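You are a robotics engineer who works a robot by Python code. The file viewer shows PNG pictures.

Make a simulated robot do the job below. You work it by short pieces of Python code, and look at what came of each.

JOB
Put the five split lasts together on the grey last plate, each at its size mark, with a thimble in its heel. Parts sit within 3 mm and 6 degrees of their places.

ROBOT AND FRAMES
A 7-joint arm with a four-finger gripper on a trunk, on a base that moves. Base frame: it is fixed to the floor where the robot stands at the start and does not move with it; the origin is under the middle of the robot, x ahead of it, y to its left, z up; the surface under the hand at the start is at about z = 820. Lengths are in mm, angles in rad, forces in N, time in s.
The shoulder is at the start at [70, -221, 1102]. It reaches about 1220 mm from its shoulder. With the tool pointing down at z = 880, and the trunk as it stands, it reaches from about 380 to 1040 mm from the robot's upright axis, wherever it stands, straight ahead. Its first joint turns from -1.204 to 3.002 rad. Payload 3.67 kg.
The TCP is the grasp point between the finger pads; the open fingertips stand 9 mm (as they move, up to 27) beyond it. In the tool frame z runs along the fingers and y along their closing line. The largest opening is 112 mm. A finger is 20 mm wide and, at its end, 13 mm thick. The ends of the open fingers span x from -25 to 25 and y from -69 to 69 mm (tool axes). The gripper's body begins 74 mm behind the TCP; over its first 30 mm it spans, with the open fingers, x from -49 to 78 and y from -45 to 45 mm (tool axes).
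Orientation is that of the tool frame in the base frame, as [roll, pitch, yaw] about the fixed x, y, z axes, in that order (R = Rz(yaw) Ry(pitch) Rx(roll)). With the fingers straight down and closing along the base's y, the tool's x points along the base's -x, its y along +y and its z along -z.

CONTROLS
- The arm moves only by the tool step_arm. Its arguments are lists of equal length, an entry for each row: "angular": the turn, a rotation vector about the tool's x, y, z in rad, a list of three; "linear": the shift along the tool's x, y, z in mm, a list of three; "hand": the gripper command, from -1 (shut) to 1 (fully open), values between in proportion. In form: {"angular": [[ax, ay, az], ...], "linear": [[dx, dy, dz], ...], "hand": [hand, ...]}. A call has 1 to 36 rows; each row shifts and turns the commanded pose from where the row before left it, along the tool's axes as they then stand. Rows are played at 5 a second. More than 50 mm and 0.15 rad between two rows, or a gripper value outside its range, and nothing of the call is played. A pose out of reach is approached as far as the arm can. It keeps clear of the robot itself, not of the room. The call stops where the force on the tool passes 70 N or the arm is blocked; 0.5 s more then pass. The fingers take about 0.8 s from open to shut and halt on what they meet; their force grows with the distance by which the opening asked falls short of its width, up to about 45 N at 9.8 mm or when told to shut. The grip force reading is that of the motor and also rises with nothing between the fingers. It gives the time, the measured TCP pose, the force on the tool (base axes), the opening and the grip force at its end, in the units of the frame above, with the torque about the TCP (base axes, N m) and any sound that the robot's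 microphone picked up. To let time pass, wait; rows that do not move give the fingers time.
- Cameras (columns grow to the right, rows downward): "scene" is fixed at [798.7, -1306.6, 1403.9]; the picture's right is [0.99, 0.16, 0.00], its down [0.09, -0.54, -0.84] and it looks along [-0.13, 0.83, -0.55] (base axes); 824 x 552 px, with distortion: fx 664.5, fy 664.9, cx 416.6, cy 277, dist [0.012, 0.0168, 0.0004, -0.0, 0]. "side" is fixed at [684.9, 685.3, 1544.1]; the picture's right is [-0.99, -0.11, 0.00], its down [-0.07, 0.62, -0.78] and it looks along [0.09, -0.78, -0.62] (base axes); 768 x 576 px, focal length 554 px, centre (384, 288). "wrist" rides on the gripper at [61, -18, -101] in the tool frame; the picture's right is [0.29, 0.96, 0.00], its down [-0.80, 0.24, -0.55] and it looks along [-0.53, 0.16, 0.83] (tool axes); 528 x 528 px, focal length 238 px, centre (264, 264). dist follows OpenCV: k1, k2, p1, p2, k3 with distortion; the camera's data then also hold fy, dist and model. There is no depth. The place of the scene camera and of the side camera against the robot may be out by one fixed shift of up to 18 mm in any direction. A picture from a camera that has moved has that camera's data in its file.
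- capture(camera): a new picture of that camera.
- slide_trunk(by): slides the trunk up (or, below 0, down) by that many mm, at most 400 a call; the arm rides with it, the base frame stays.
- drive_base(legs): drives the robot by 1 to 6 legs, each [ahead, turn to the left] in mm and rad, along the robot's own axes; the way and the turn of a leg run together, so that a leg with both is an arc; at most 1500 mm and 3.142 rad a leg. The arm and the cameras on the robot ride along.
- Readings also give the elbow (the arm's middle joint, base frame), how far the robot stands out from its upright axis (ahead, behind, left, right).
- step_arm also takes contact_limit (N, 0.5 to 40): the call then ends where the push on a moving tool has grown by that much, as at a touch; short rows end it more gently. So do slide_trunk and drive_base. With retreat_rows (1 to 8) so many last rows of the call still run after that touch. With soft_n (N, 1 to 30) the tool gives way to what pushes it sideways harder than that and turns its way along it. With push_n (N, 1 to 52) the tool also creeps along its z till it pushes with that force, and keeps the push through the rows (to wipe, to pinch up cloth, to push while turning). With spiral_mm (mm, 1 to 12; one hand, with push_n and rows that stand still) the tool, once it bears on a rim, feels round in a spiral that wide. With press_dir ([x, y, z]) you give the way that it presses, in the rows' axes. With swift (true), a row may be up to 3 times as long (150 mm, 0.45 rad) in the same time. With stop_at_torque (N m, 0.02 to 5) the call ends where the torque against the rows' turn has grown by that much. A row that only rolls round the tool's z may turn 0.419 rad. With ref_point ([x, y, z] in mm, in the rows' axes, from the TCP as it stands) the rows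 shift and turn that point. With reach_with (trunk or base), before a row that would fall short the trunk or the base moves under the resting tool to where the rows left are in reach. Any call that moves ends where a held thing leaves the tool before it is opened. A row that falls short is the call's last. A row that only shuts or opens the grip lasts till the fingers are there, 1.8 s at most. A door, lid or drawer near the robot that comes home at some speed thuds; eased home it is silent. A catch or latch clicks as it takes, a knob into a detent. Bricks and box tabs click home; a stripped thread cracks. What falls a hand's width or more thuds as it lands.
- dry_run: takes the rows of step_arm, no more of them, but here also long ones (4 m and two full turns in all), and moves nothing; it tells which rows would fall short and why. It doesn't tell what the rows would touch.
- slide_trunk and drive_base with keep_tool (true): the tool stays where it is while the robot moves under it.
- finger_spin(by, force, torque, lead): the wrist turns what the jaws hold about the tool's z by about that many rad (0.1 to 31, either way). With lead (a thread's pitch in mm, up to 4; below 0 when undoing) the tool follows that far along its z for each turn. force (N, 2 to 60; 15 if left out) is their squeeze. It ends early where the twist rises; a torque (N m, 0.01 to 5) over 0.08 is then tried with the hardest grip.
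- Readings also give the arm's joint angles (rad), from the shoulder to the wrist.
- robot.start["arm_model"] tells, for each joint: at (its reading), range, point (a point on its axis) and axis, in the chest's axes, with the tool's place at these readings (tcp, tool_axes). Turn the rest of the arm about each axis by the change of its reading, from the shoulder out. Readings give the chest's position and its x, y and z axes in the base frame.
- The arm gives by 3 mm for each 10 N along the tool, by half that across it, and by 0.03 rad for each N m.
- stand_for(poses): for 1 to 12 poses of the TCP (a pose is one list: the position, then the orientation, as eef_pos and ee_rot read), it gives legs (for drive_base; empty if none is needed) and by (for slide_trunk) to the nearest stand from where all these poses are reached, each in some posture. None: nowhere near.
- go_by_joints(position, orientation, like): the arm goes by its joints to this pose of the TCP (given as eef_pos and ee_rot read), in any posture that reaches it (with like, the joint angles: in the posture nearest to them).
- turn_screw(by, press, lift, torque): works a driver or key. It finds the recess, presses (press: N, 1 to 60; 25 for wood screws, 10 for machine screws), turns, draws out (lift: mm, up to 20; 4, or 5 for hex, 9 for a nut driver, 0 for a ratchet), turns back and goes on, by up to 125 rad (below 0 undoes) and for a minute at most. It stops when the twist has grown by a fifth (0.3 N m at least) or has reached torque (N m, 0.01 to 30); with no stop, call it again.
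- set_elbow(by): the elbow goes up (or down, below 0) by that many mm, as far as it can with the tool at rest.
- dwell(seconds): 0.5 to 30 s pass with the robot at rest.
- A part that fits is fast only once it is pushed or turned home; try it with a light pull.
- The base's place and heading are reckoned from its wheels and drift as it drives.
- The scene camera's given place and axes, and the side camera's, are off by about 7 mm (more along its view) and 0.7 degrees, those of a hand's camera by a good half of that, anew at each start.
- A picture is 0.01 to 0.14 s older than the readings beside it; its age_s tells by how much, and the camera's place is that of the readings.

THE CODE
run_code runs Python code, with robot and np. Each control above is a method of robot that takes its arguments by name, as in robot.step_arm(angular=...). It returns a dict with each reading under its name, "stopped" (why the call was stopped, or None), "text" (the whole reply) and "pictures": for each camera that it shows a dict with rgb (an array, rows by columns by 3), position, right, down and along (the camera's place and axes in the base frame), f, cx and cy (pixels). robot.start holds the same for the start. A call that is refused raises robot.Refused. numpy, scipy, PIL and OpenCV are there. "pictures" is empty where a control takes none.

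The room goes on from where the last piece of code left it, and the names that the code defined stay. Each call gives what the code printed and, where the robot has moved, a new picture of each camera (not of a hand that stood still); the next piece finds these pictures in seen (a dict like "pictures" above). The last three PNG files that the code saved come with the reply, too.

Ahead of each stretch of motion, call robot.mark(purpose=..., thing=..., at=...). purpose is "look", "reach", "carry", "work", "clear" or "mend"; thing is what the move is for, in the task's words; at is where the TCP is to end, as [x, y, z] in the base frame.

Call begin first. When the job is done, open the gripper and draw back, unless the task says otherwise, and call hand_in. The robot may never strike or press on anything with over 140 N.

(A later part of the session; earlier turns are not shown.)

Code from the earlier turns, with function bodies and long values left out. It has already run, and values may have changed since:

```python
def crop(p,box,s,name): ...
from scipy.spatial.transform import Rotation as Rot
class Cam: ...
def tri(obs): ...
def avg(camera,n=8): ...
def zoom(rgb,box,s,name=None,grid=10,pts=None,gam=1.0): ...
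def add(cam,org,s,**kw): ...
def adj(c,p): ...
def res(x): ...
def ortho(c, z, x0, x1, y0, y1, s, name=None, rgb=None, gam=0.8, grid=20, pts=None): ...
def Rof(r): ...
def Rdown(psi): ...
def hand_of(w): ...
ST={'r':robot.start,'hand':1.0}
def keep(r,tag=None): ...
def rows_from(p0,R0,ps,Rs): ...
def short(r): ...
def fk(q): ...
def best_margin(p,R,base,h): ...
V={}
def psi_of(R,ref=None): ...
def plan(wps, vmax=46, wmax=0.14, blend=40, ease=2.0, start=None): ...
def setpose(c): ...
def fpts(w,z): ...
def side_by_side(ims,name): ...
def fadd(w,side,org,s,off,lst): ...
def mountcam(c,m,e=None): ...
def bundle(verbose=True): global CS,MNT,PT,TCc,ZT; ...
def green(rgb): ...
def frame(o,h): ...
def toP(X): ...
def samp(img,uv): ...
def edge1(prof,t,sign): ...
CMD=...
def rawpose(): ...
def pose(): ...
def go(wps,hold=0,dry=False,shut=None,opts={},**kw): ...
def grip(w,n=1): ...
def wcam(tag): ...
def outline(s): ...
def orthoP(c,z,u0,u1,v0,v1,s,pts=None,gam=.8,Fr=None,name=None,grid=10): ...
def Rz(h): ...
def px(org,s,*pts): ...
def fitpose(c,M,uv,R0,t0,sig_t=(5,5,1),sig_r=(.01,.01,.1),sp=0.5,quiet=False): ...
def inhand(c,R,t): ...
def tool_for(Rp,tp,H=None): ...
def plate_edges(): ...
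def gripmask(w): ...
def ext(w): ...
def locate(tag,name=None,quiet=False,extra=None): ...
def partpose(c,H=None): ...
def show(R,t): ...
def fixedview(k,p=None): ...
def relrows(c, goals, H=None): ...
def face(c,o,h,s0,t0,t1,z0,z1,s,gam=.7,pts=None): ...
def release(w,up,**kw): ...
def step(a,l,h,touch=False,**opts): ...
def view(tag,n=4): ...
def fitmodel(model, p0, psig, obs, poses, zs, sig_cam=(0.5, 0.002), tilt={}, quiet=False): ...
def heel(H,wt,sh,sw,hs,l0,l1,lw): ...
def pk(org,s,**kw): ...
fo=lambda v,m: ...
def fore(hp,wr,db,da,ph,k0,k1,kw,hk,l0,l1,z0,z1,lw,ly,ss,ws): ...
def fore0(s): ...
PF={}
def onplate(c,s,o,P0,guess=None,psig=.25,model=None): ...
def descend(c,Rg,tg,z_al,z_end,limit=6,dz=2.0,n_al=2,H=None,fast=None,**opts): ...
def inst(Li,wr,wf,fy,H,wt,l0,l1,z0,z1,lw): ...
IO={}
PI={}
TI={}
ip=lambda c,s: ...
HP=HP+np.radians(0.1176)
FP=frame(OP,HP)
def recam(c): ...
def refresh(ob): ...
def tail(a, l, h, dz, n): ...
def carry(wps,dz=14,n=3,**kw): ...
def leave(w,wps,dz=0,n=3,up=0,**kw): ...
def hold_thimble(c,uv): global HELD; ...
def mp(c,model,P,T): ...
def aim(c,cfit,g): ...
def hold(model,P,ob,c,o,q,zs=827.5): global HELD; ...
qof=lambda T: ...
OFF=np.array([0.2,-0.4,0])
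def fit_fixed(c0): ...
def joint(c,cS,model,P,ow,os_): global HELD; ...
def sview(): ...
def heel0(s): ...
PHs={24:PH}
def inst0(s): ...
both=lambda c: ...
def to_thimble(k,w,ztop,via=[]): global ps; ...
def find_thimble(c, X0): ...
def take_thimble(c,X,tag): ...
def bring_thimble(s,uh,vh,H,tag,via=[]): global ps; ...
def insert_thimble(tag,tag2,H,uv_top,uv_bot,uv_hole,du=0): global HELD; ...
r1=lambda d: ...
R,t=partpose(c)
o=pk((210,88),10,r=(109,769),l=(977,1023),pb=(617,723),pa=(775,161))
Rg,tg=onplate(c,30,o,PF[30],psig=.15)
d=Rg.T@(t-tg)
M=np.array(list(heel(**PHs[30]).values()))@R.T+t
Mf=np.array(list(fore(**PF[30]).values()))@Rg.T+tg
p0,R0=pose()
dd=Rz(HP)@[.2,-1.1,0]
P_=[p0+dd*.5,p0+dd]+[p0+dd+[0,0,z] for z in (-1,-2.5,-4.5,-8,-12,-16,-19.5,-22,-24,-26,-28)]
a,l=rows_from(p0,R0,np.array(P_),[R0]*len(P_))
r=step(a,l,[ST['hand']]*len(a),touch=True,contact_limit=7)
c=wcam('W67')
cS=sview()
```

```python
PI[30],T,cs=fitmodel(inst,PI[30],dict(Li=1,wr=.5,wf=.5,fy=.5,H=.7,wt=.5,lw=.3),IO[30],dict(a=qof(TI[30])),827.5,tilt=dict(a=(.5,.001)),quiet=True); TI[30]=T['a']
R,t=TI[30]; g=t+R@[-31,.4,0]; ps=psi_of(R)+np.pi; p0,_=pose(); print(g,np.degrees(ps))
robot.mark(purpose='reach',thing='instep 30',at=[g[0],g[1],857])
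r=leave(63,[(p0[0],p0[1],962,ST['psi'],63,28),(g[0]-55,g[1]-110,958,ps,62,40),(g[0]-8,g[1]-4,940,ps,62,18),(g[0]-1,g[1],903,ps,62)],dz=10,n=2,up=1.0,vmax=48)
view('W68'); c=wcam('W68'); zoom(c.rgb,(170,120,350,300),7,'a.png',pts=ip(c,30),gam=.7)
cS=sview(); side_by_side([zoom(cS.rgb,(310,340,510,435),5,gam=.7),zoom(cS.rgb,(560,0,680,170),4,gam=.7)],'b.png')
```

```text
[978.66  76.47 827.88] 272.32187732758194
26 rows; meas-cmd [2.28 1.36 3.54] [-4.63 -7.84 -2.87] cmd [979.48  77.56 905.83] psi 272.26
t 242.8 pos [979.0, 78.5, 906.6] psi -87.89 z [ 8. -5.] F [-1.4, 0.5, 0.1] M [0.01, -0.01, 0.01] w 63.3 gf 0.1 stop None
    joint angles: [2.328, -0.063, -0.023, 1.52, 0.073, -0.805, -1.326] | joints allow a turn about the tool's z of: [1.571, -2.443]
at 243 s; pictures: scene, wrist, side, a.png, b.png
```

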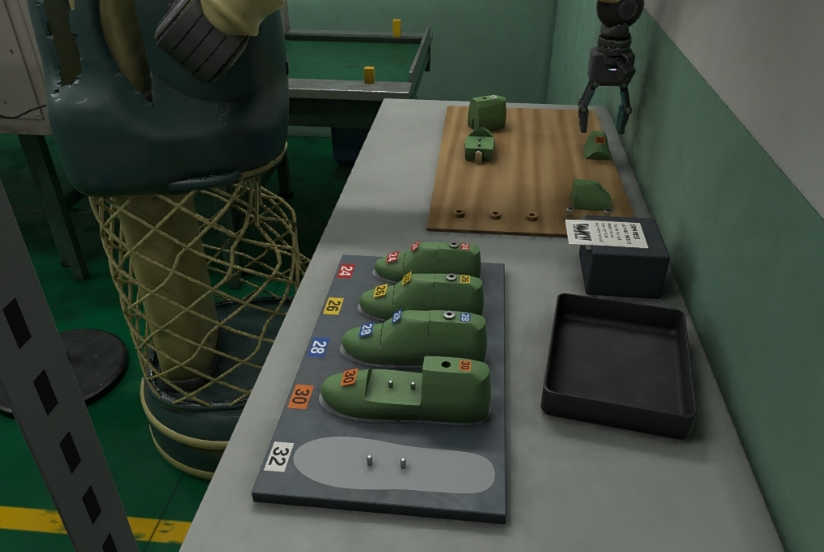

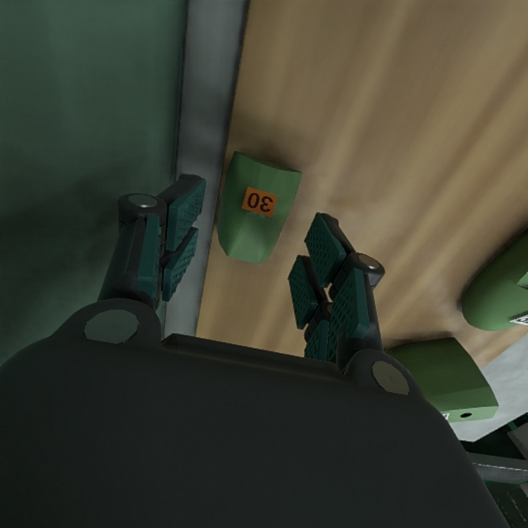

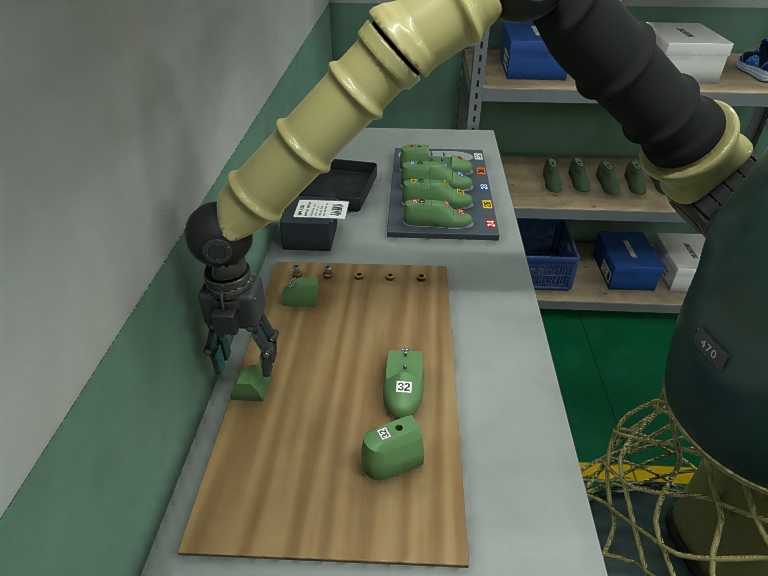

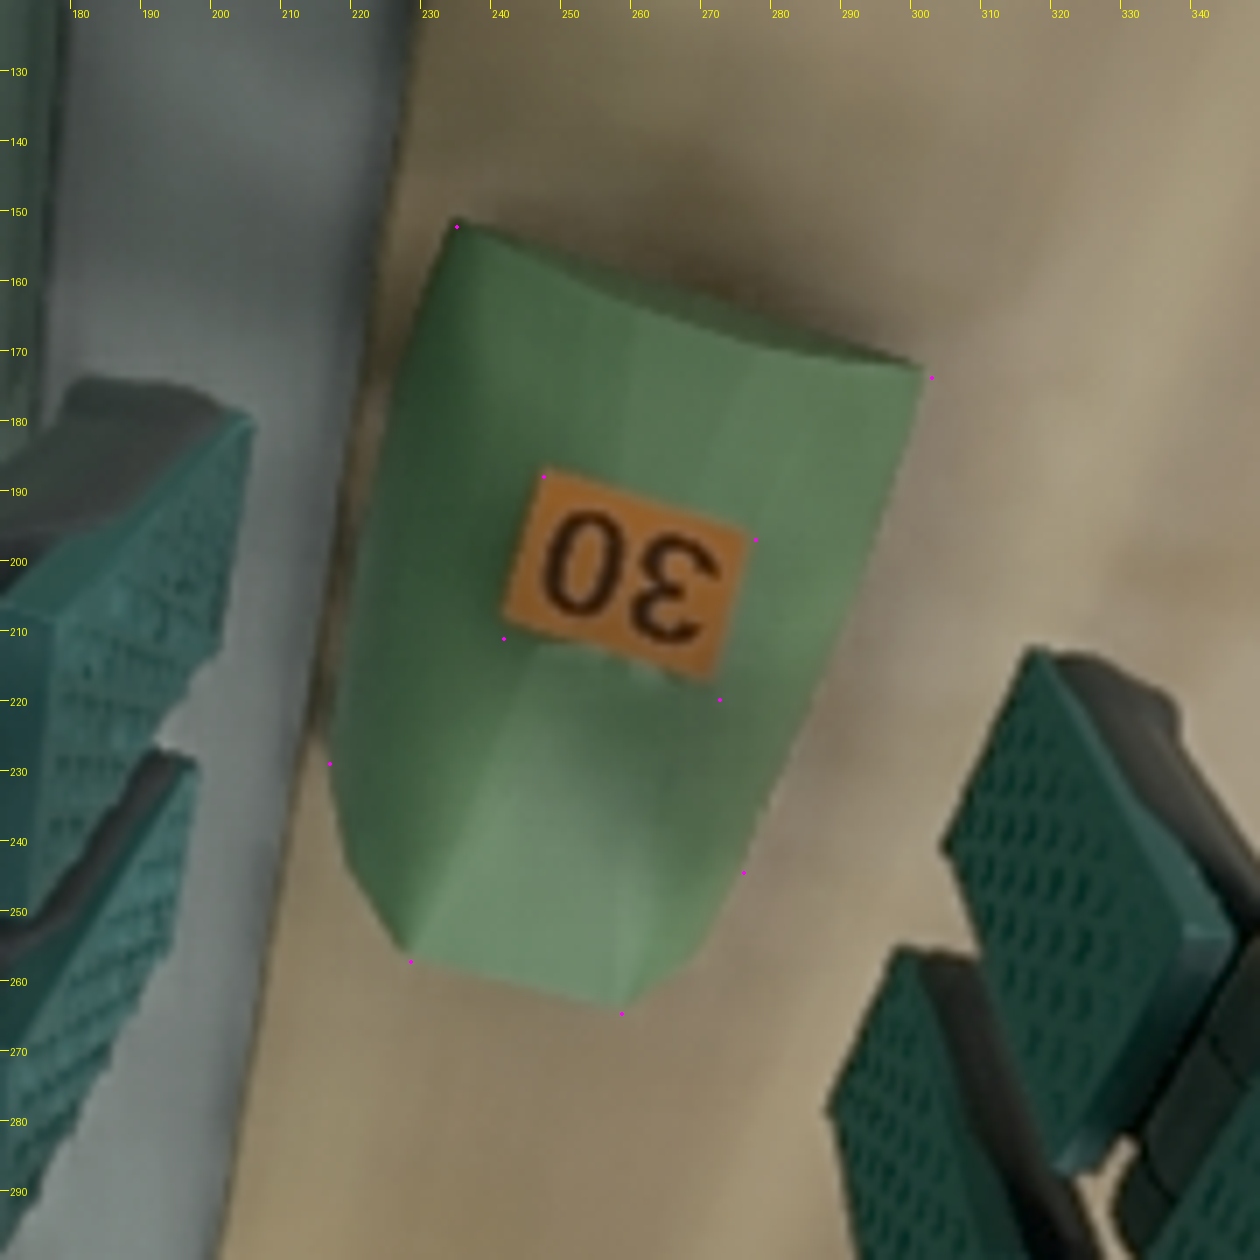

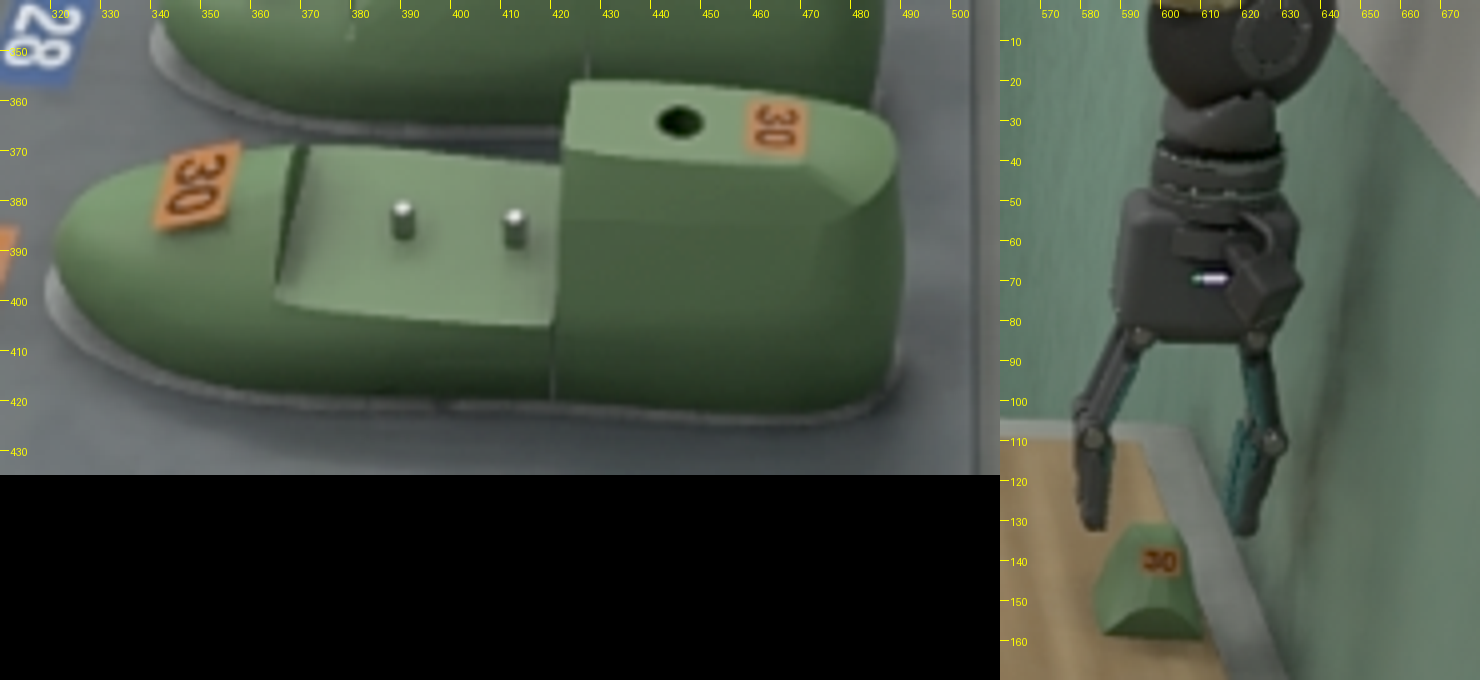

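```python
hole30=pk((310,340),5,h=(681,122))['h']
o=pk((170,120),7,fr=(453,216),fl=(927,367),tr=(407,952),tl=(620,1005),a=(546,466),b=(754,531),c=(712,680),d=(500,617))
IO[30].append((c,'a',o))
PI[30],T,cs=fitmodel(inst,PI[30],dict(Li=1,wr=.5,wf=.5,fy=.5,H=.7,wt=.5),IO[30],dict(a=qof(TI[30])),827.5,tilt=dict(a=(.5,.001))); TI[30]=T['a']
R,t=TI[30]; g=aim(c,cs[-1],t+R@[-31,.4,0]); ps=psi_of(R)+np.pi; print(g)
r=go([(g[0],g[1],890,ps,62,5),(g[0],g[1],857.5,ps,62)],vmax=10,ease=1,shut=47.5,opts=dict(contact_limit=5))
view('W69'); c=wcam('W69'); zoom(c.rgb,(170,130,350,330),7,'a.png',pts=ip(c,30),gam=.6)
```

```text
{'Li': 62.68, 'wr': 26.49, 'wf': 25.83, 'fy': 1.06, 'H': 39.06, 'wt': 11.33, 'l0': 49.29, 'l1': 37.95, 'z0': 30.06, 'z1': 40.31, 'lw': 10.28}
a [977.92 107.29 827.79] heading 92.29 tilt [-0.01  0.  ]
  view 0 shift [ 0.   -0.05 -0.14] max res 0.3 {}
  view 1 shift [0.53 0.14 0.02] max res 0.7 {}
  view 2 shift [-0.48 -0.02 -0.05] max res 0.6 {}
  view 3 shift [ 0.33 -0.12  0.04] max res 0.2 {}
  view 4 shift [-0.14 -0.21 -0.4 ] max res 0.6 {}
  view 5 shift [ 0.21 -0.16  0.02] max res 0.1 {}
  view 6 shift [-0.52  0.61  0.18] max res 1.0 {'c': [1.0, -0.0]}
[979.28  75.68 827.79]
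7 rows; meas-cmd [0.42 0.77 0.42] [ 1.   -4.54 -1.23] cmd [979.45  75.99 857.67] psi 272.27
t 245.6 pos [979.5, 77.7, 857.6] psi -87.78 z [5. 0.] F [-0.3, -0.5, 0.8] M [0.02, 0.03, 0.0] w 53.0 gf 22.8 stop None
    joint angles: [2.265, -0.051, -0.017, 1.52, 0.066, -0.742, -1.326] | joints allow a turn about the tool's z of: [1.745, -2.443]
at 246 s; pictures: scene, wrist, side, a.png
```

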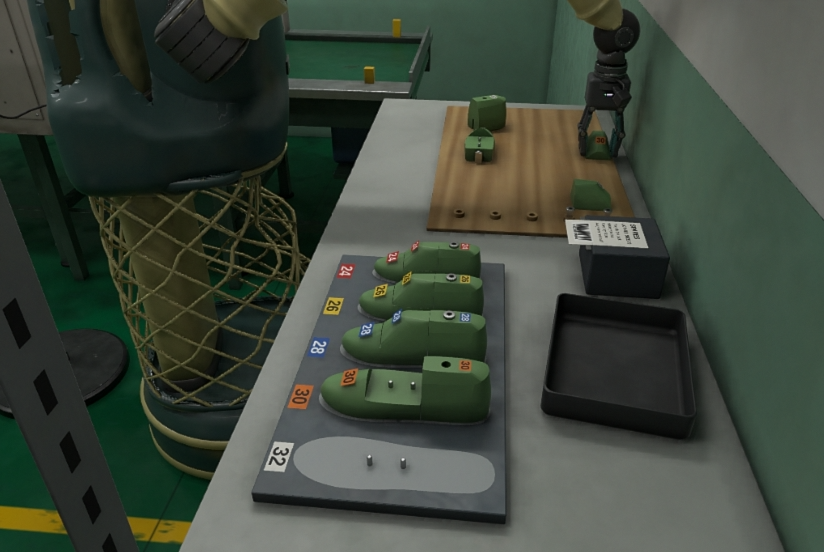

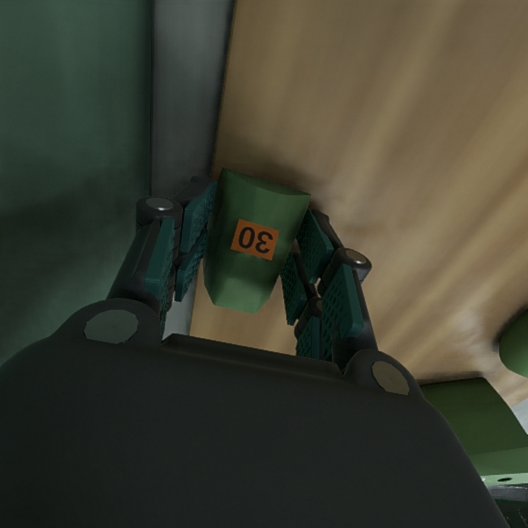

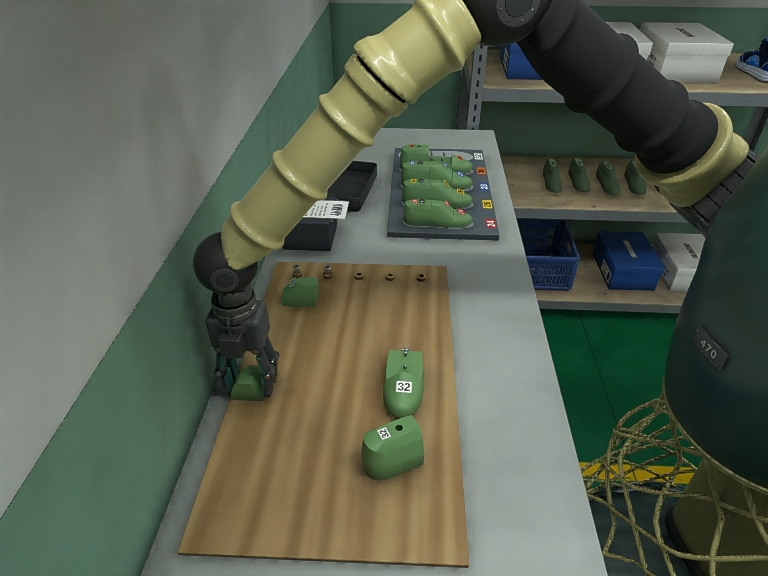

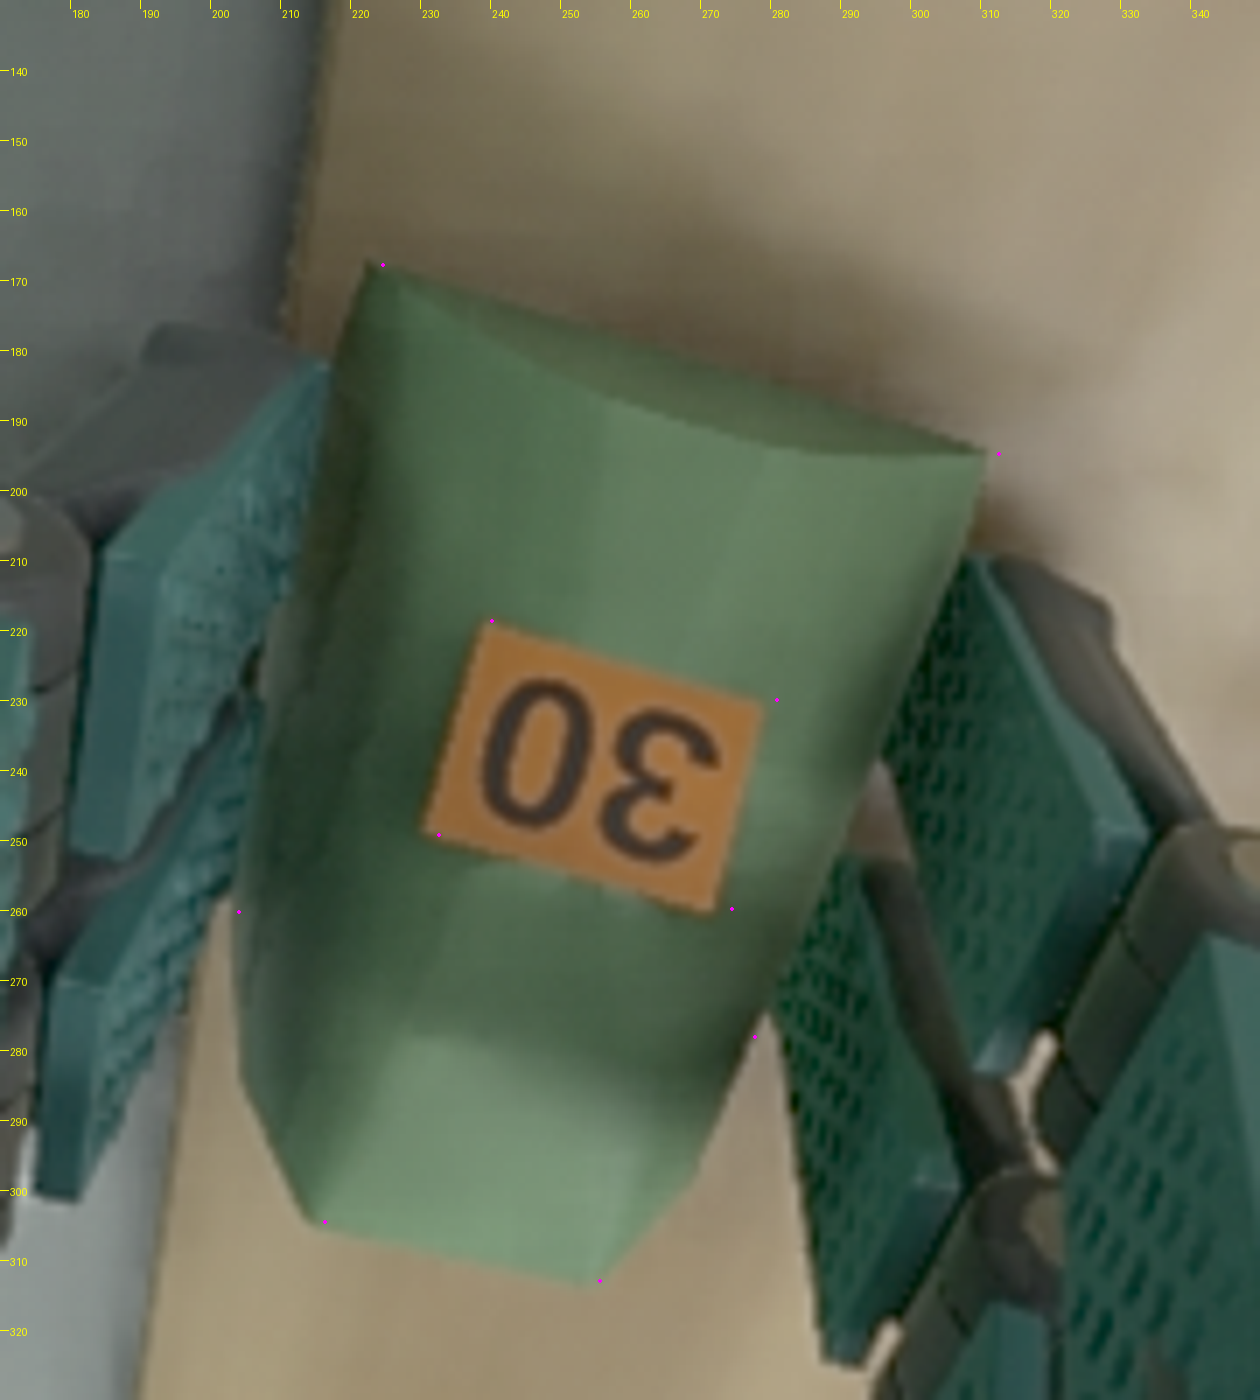

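```python
o=pk((170,130),7,fr=(366,259),fl=(990,451),tr=(308,1224),tl=(592,1288),a=(482,620),b=(766,703),c=(714,916),d=(421,829))
PI[30]=hold(inst,PI[30],IO[30],c,o,qof(TI[30]))
s=30; uf,vf=32.4,-93.3; p,Rt=tool_for(Rz(HP),FP(uf-3.5,vf,26.8+24)); p+=OFF; ps=psi_of(Rt,np.pi); p0,_=pose(); print(p,np.degrees(ps),uf,vf)
robot.mark(purpose='carry',thing='instep 30',at=[p[0]+3,p[1],p[2]-24])
r=carry([(p0[0]-1,p0[1],p0[2]+12,ST['psi'],47.5,4),(p0[0]-40,p0[1]-35,950,ST['psi'],47.5,40),(p[0]-7,p[1]+4,958,ps,47.5,18),(p[0],p[1],p[2],ps,47.5)],dz=8,n=3,vmax=46)
view('W70'); c=locate('W70'); R,t=partpose(c); show(R,t); cS=sview()
M=np.array(list(inst(**PI[30]).values()))@R.T+t; Mf=np.array(list(fore(**PF[30]).values()))@Rz(HP).T+FP(uf,vf,0)
zoom(c.rgb,(180,100,340,345),5,'a.png',pts=c.proj(np.vstack([M,Mf])),gam=.7)
zoom(cS.rgb,(330,320,460,420),9,'b.png',pts=cS.proj(np.vstack([M,Mf])),gam=.7)
```

```text
{'Li': 62.6, 'wr': 26.5, 'wf': 25.9, 'fy': 0.8, 'H': 39.1, 'wt': 11.4, 'l0': 49.4, 'l1': 37.8, 'z0': 30.5, 'z1': 40.2, 'lw': 10.2}
held [-30.48  -0.37  29.11] [-0.34  0.18  0.07] z 828.7 res 1.0
[ 692.15 -747.42  914.97] 183.28397996216896 32.4 -93.3
26 rows; meas-cmd [ 0.55 -4.   -5.16] [ 4.52 -2.24  0.67] cmd [ 692.59 -750.61  910.85] psi 183.30
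t 252.1 pos [692.9, -751.3, 910.2] psi -176.64 z [3. 4.] F [-1.3, 0.4, 0.8] M [-0.01, 0.05, -0.01] w 53.0 gf 22.9 stop None
    joint angles: [2.686, 0.618, -1.143, 1.669, 0.276, -0.759, -1.178] | joints allow a turn about the tool's z of: [4.712, -2.094]
locate W70 n 103 shift [0.48 0.11 0.01] rot [ 0.58 -0.49  1.49] mad 0.10
part at plate uv [ 29.86 -97.31] z 45.62 rot deg [0.54 0.05 0.11]
at 252 s; pictures: scene, wrist, side, a.png, b.png
```

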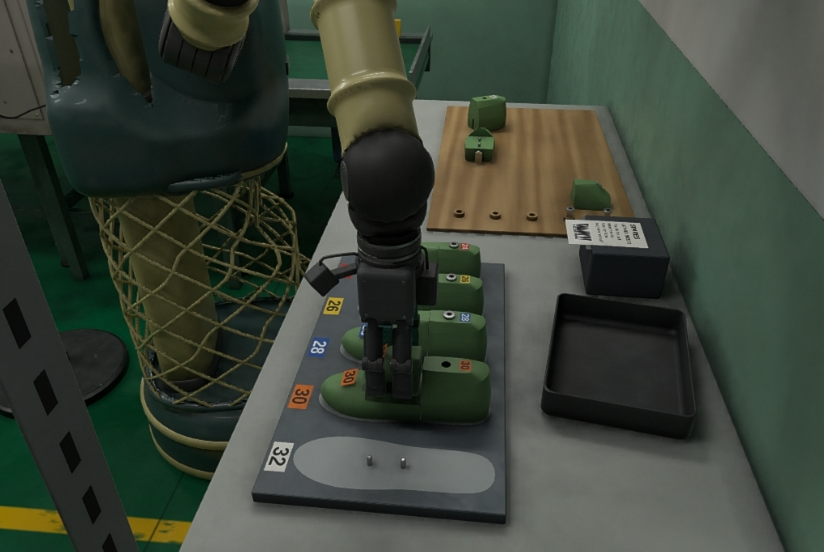

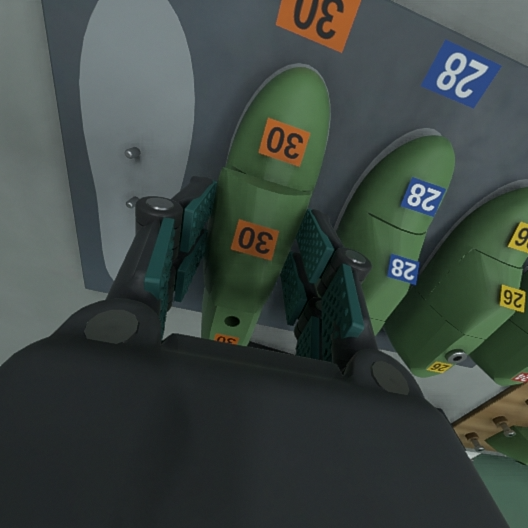

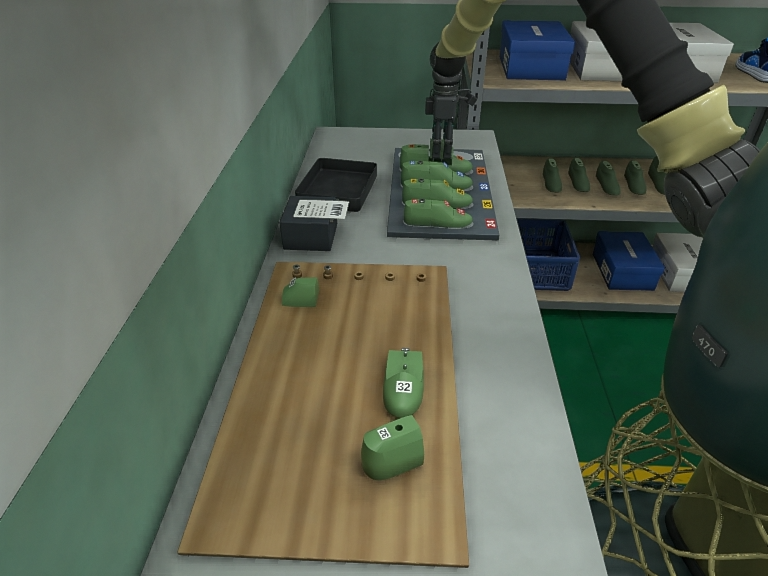

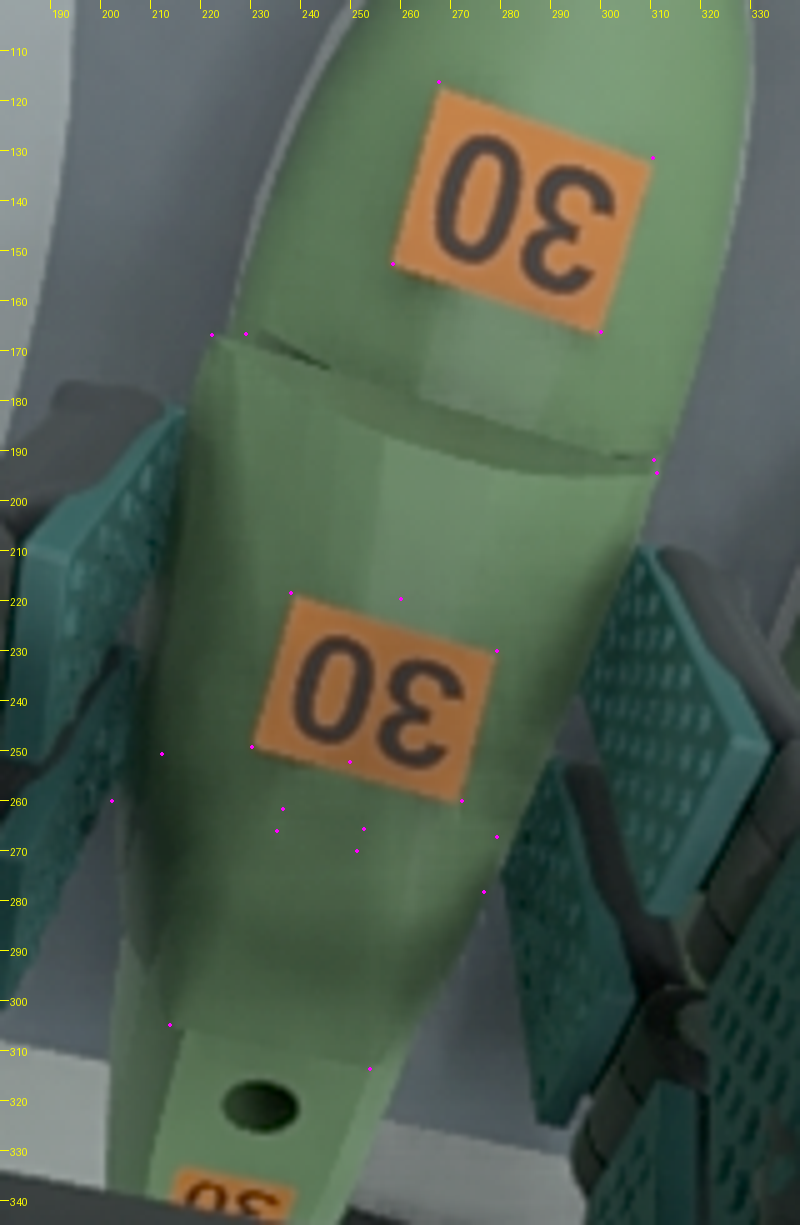

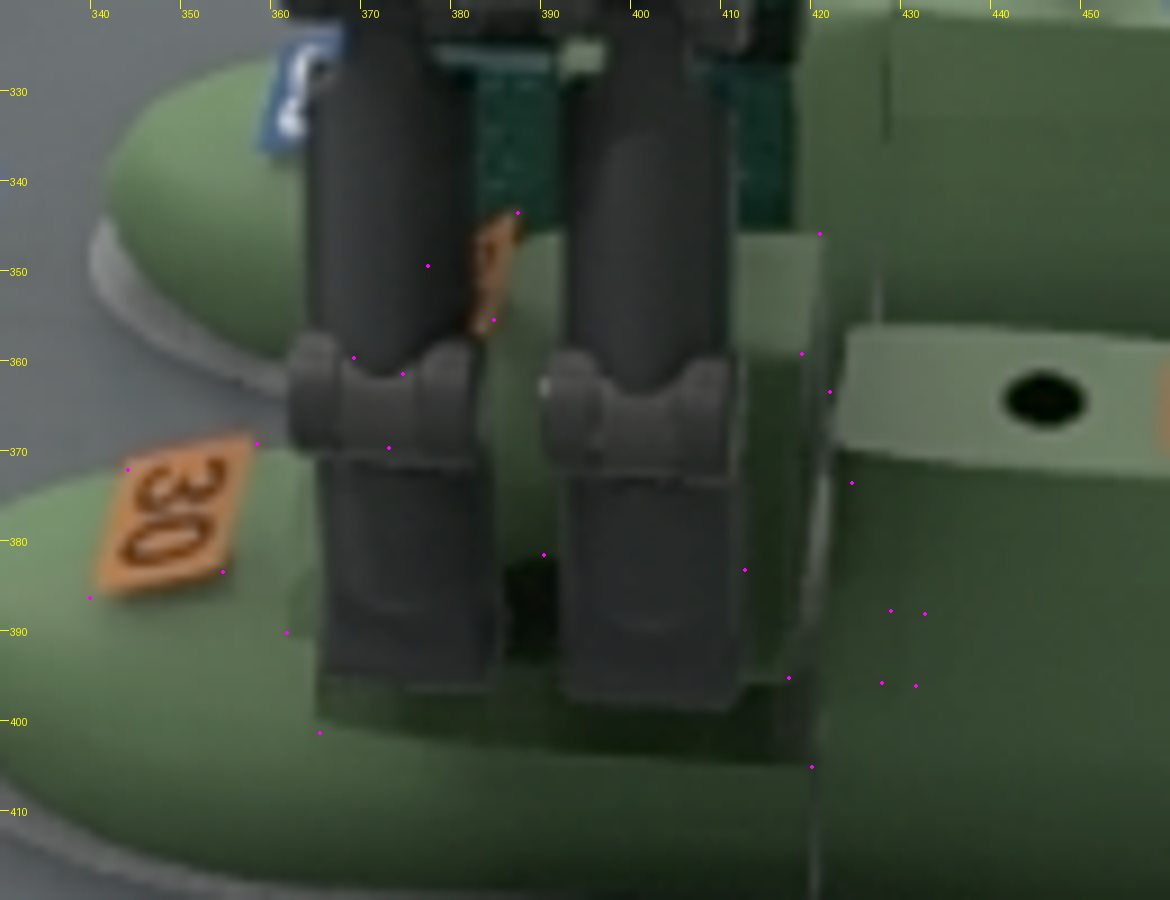

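```python
def align(c,Rg,tg,n=3,limit=5):
    R,t=partpose(c); rv=Rot.from_matrix(Rg@R.T).as_rotvec()
    goals=[(Rot.from_rotvec(rv*q).as_matrix()@R,t+(tg-t)*q) for q in np.arange(1,n+1)/n]
    a,l=relrows(c,goals,None); print('correction',tg-t,np.degrees(rv))
    return step(a,l,[ST['hand']]*len(a),touch=True,contact_limit=limit)
uf,vf=32.55,-93.3
r=align(c,Rz(HP),FP(uf+.3,vf,46.0))
view('W71'); c=locate('W71'); R,t=partpose(c); show(R,t); cS=sview()
M=np.array(list(inst(**PI[30]).values()))@R.T+t; Mf=np.array(list(fore(**PF[30]).values()))@Rz(HP).T+FP(uf,vf,0)
side_by_side([zoom(c.rgb,(180,100,340,345),4,pts=c.proj(np.vstack([M,Mf])),gam=.7),zoom(cS.rgb,(335,325,455,420),8,pts=cS.proj(np.vstack([M,Mf])),gam=.7)],'a.png')
```

```text
correction [2.76 4.17 0.38] [-0.54 -0.08 -0.11]
3 rows; meas-cmd [-1.81  3.18  3.48] [ 1.15 -3.3   2.02] cmd [ 695.31 -746.11  911.18] psi 183.19
t 254.0 pos [693.4, -742.5, 913.5] psi -176.76 z [ 5. -6.] F [-0.7, 0.1, 0.4] M [-0.02, -0.01, 0.02] w 53.0 gf 22.4 stop None
    joint angles: [2.69, 0.593, -1.141, 1.696, 0.279, -0.742, -1.173] | joints allow a turn about the tool's z of: [4.712, -2.094]
locate W71 n 108 shift [0.67 0.13 0.27] rot [ 0.77 -2.04  3.46] mad 0.12
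part at plate uv [ 31.42 -89.15] z 50.84 rot deg [-0.04 -0.14  0.16]
at 254 s; pictures: scene, wrist, side, a.png
```

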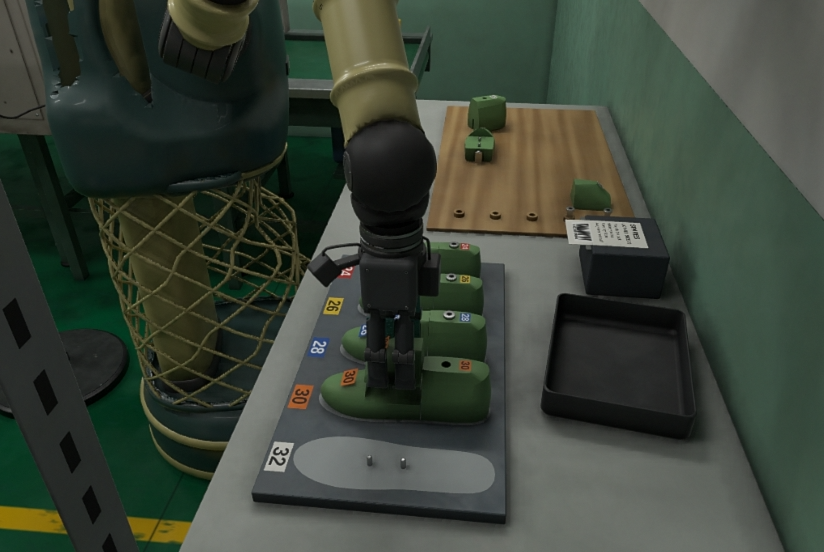

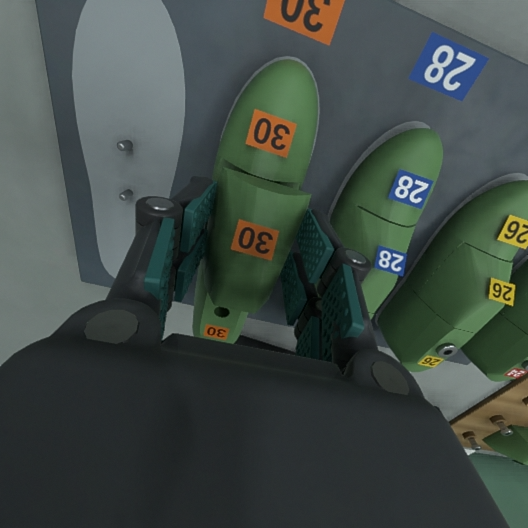

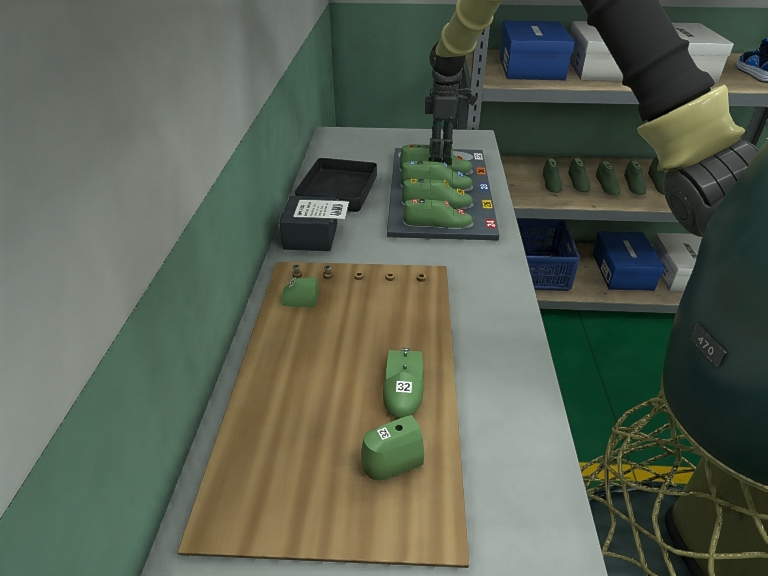

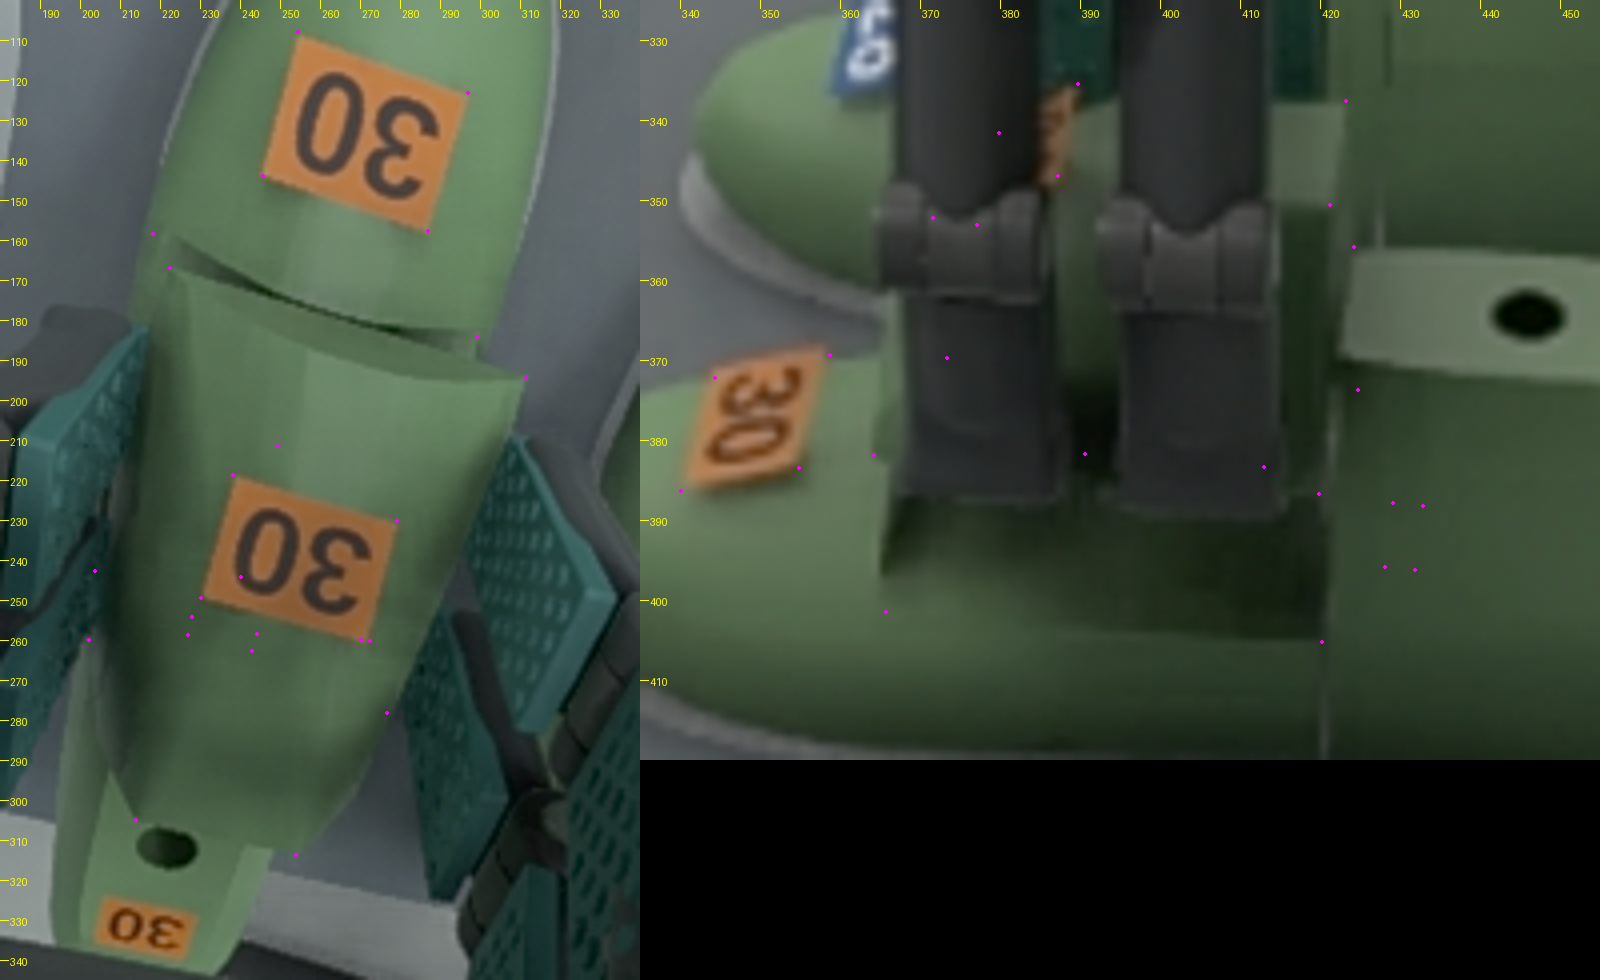

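```python
CMD['p']=ST['r']['pm'].copy()
r=descend(c,Rz(HP),FP(uf+0.6,vf+.2,26.8),20.5,-3,n_al=4,fast=(14,9,3))
view('W72'); c=locate('W72'); R,t=partpose(c); show(R,t); cS=sview()
side_by_side([zoom(c.rgb,(180,100,340,345),3.5,gam=.7),zoom(cS.rgb,(335,335,465,430),8,gam=.7)],'a.png')
```

```text
correction [ 1.95 -3.85 -3.54] [ 0.03  0.14 -0.16]
16 rows; meas-cmd [-0.1   0.1  12.24] [ 2.36 -6.94  5.1 ] cmd [ 695.3  -746.65  899.94] psi 183.23
t 256.8 pos [695.3, -746.6, 900.0] psi -176.81 z [ 7. -4.] F [-0.5, 0.9, -0.2] M [-0.01, 0.0, 0.01] w 53.0 gf 22.6 stop stopped in row 11: the force on the tool changed by as much as was asked; the commanded pose now lies on the row's line, as far along as the tool got
    joint angles: [2.676, 0.623, -1.127, 1.679, 0.276, -0.73, -1.171] | joints allow a turn about the tool's z of: [4.712, -2.269] | stopped in row 11: the force on the tool changed by as much as was asked; the commanded pose now lies on the row's line, as far along as the tool got
height over seat by readings 9.3
locate W72 n 92 shift [ 0.45 -0.38 -0.66] rot [ 0.06 -1.07  2.02] mad 0.11
part at plate uv [ 32.79 -93.45] z 35.21 rot deg [ 0.03 -0.19  0.11]
at 257 s; pictures: scene, wrist, side, a.png
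```

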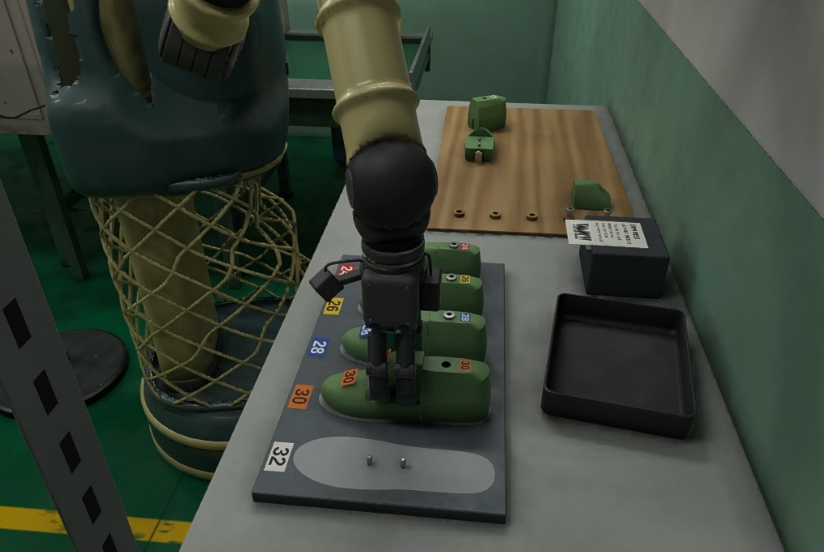

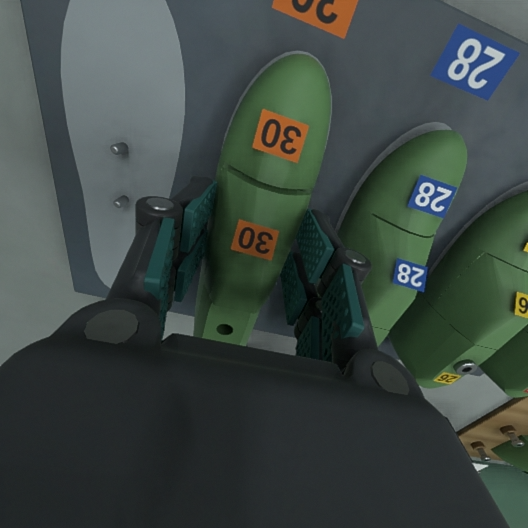

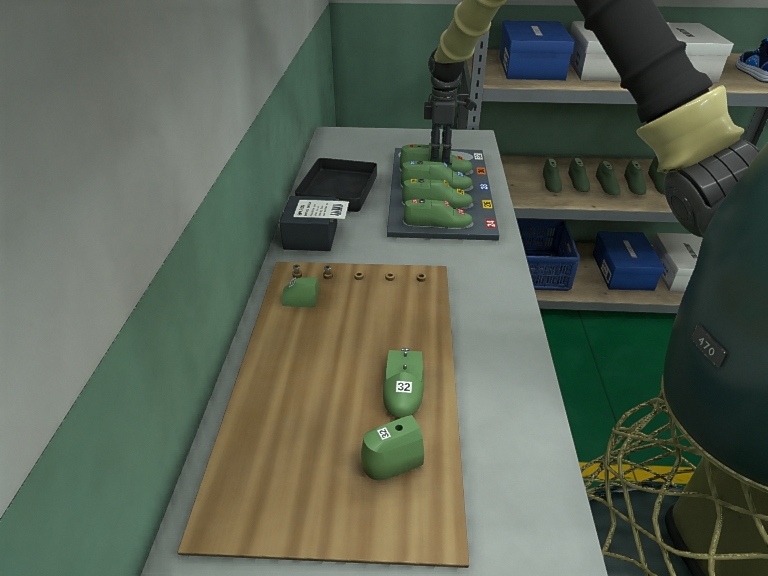

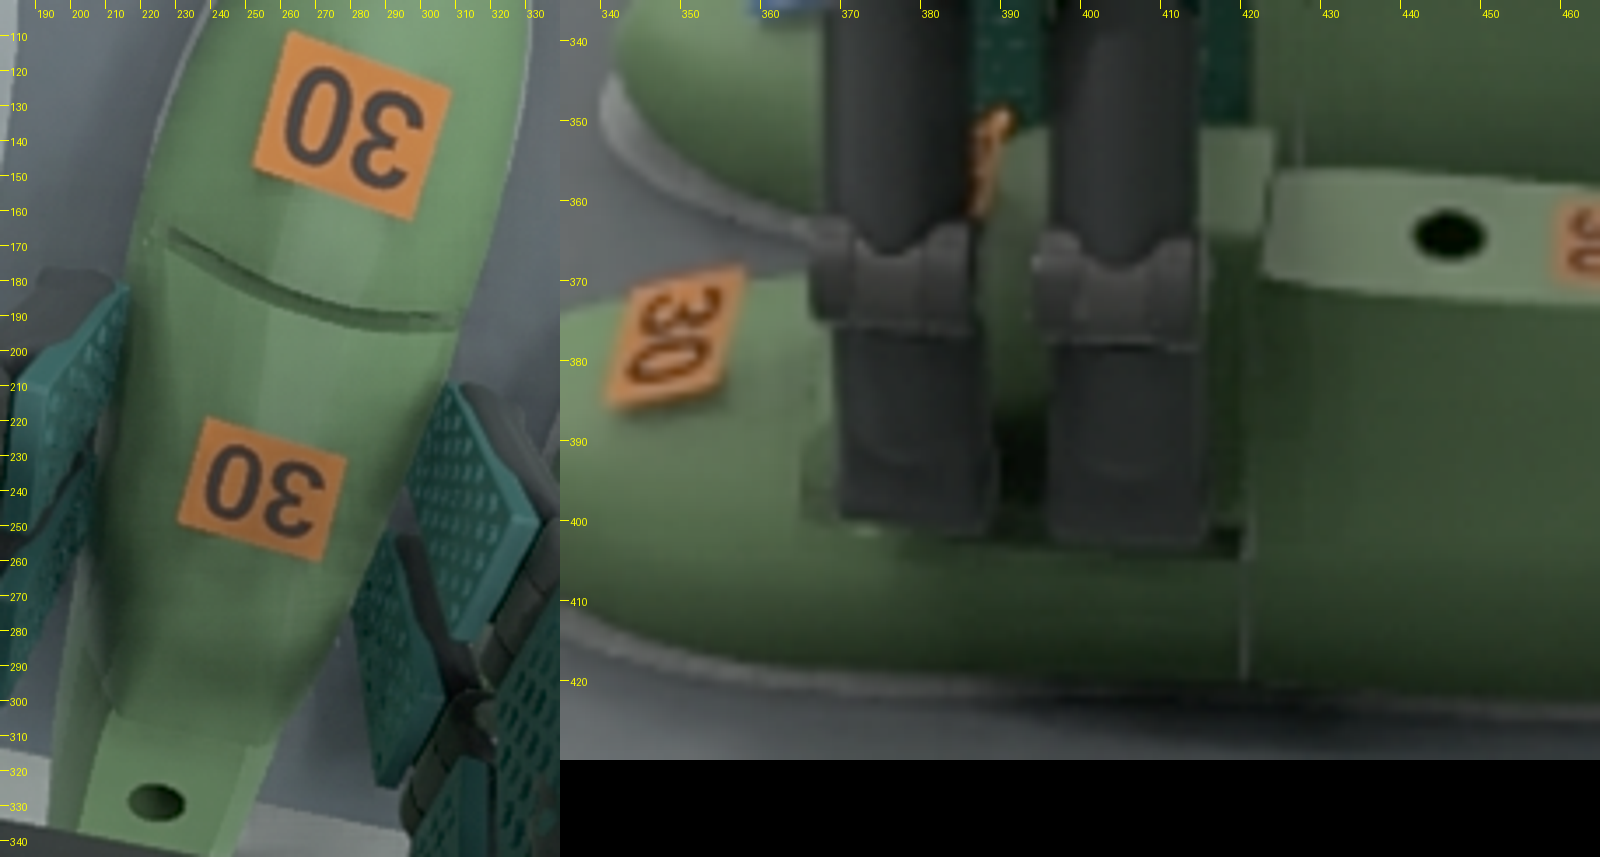

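```python
M=np.array(list(inst(**PI[30]).values()))@R.T+t; Mf=np.array(list(fore(**PF[30]).values()))@Rz(HP).T+FP(uf,vf,0)
Mh=np.array(list(heel(**PHs[30]).values()))@Rz(HP).T+FP(uf+1,vf,0)
side_by_side([zoom(c.rgb,(205,100,325,215),7,pts=c.proj(np.vstack([M,Mf])),gam=.6),zoom(c.rgb,(190,250,290,345),7,pts=c.proj(np.vstack([M,Mh])),gam=.5)],'a.png')
zoom(cS.rgb,(335,340,460,425),12,'b.png',pts=cS.proj(np.vstack([M,Mf,Mh])),gam=.55)
```

```text
at 257 s; pictures: a.png, b.png
```

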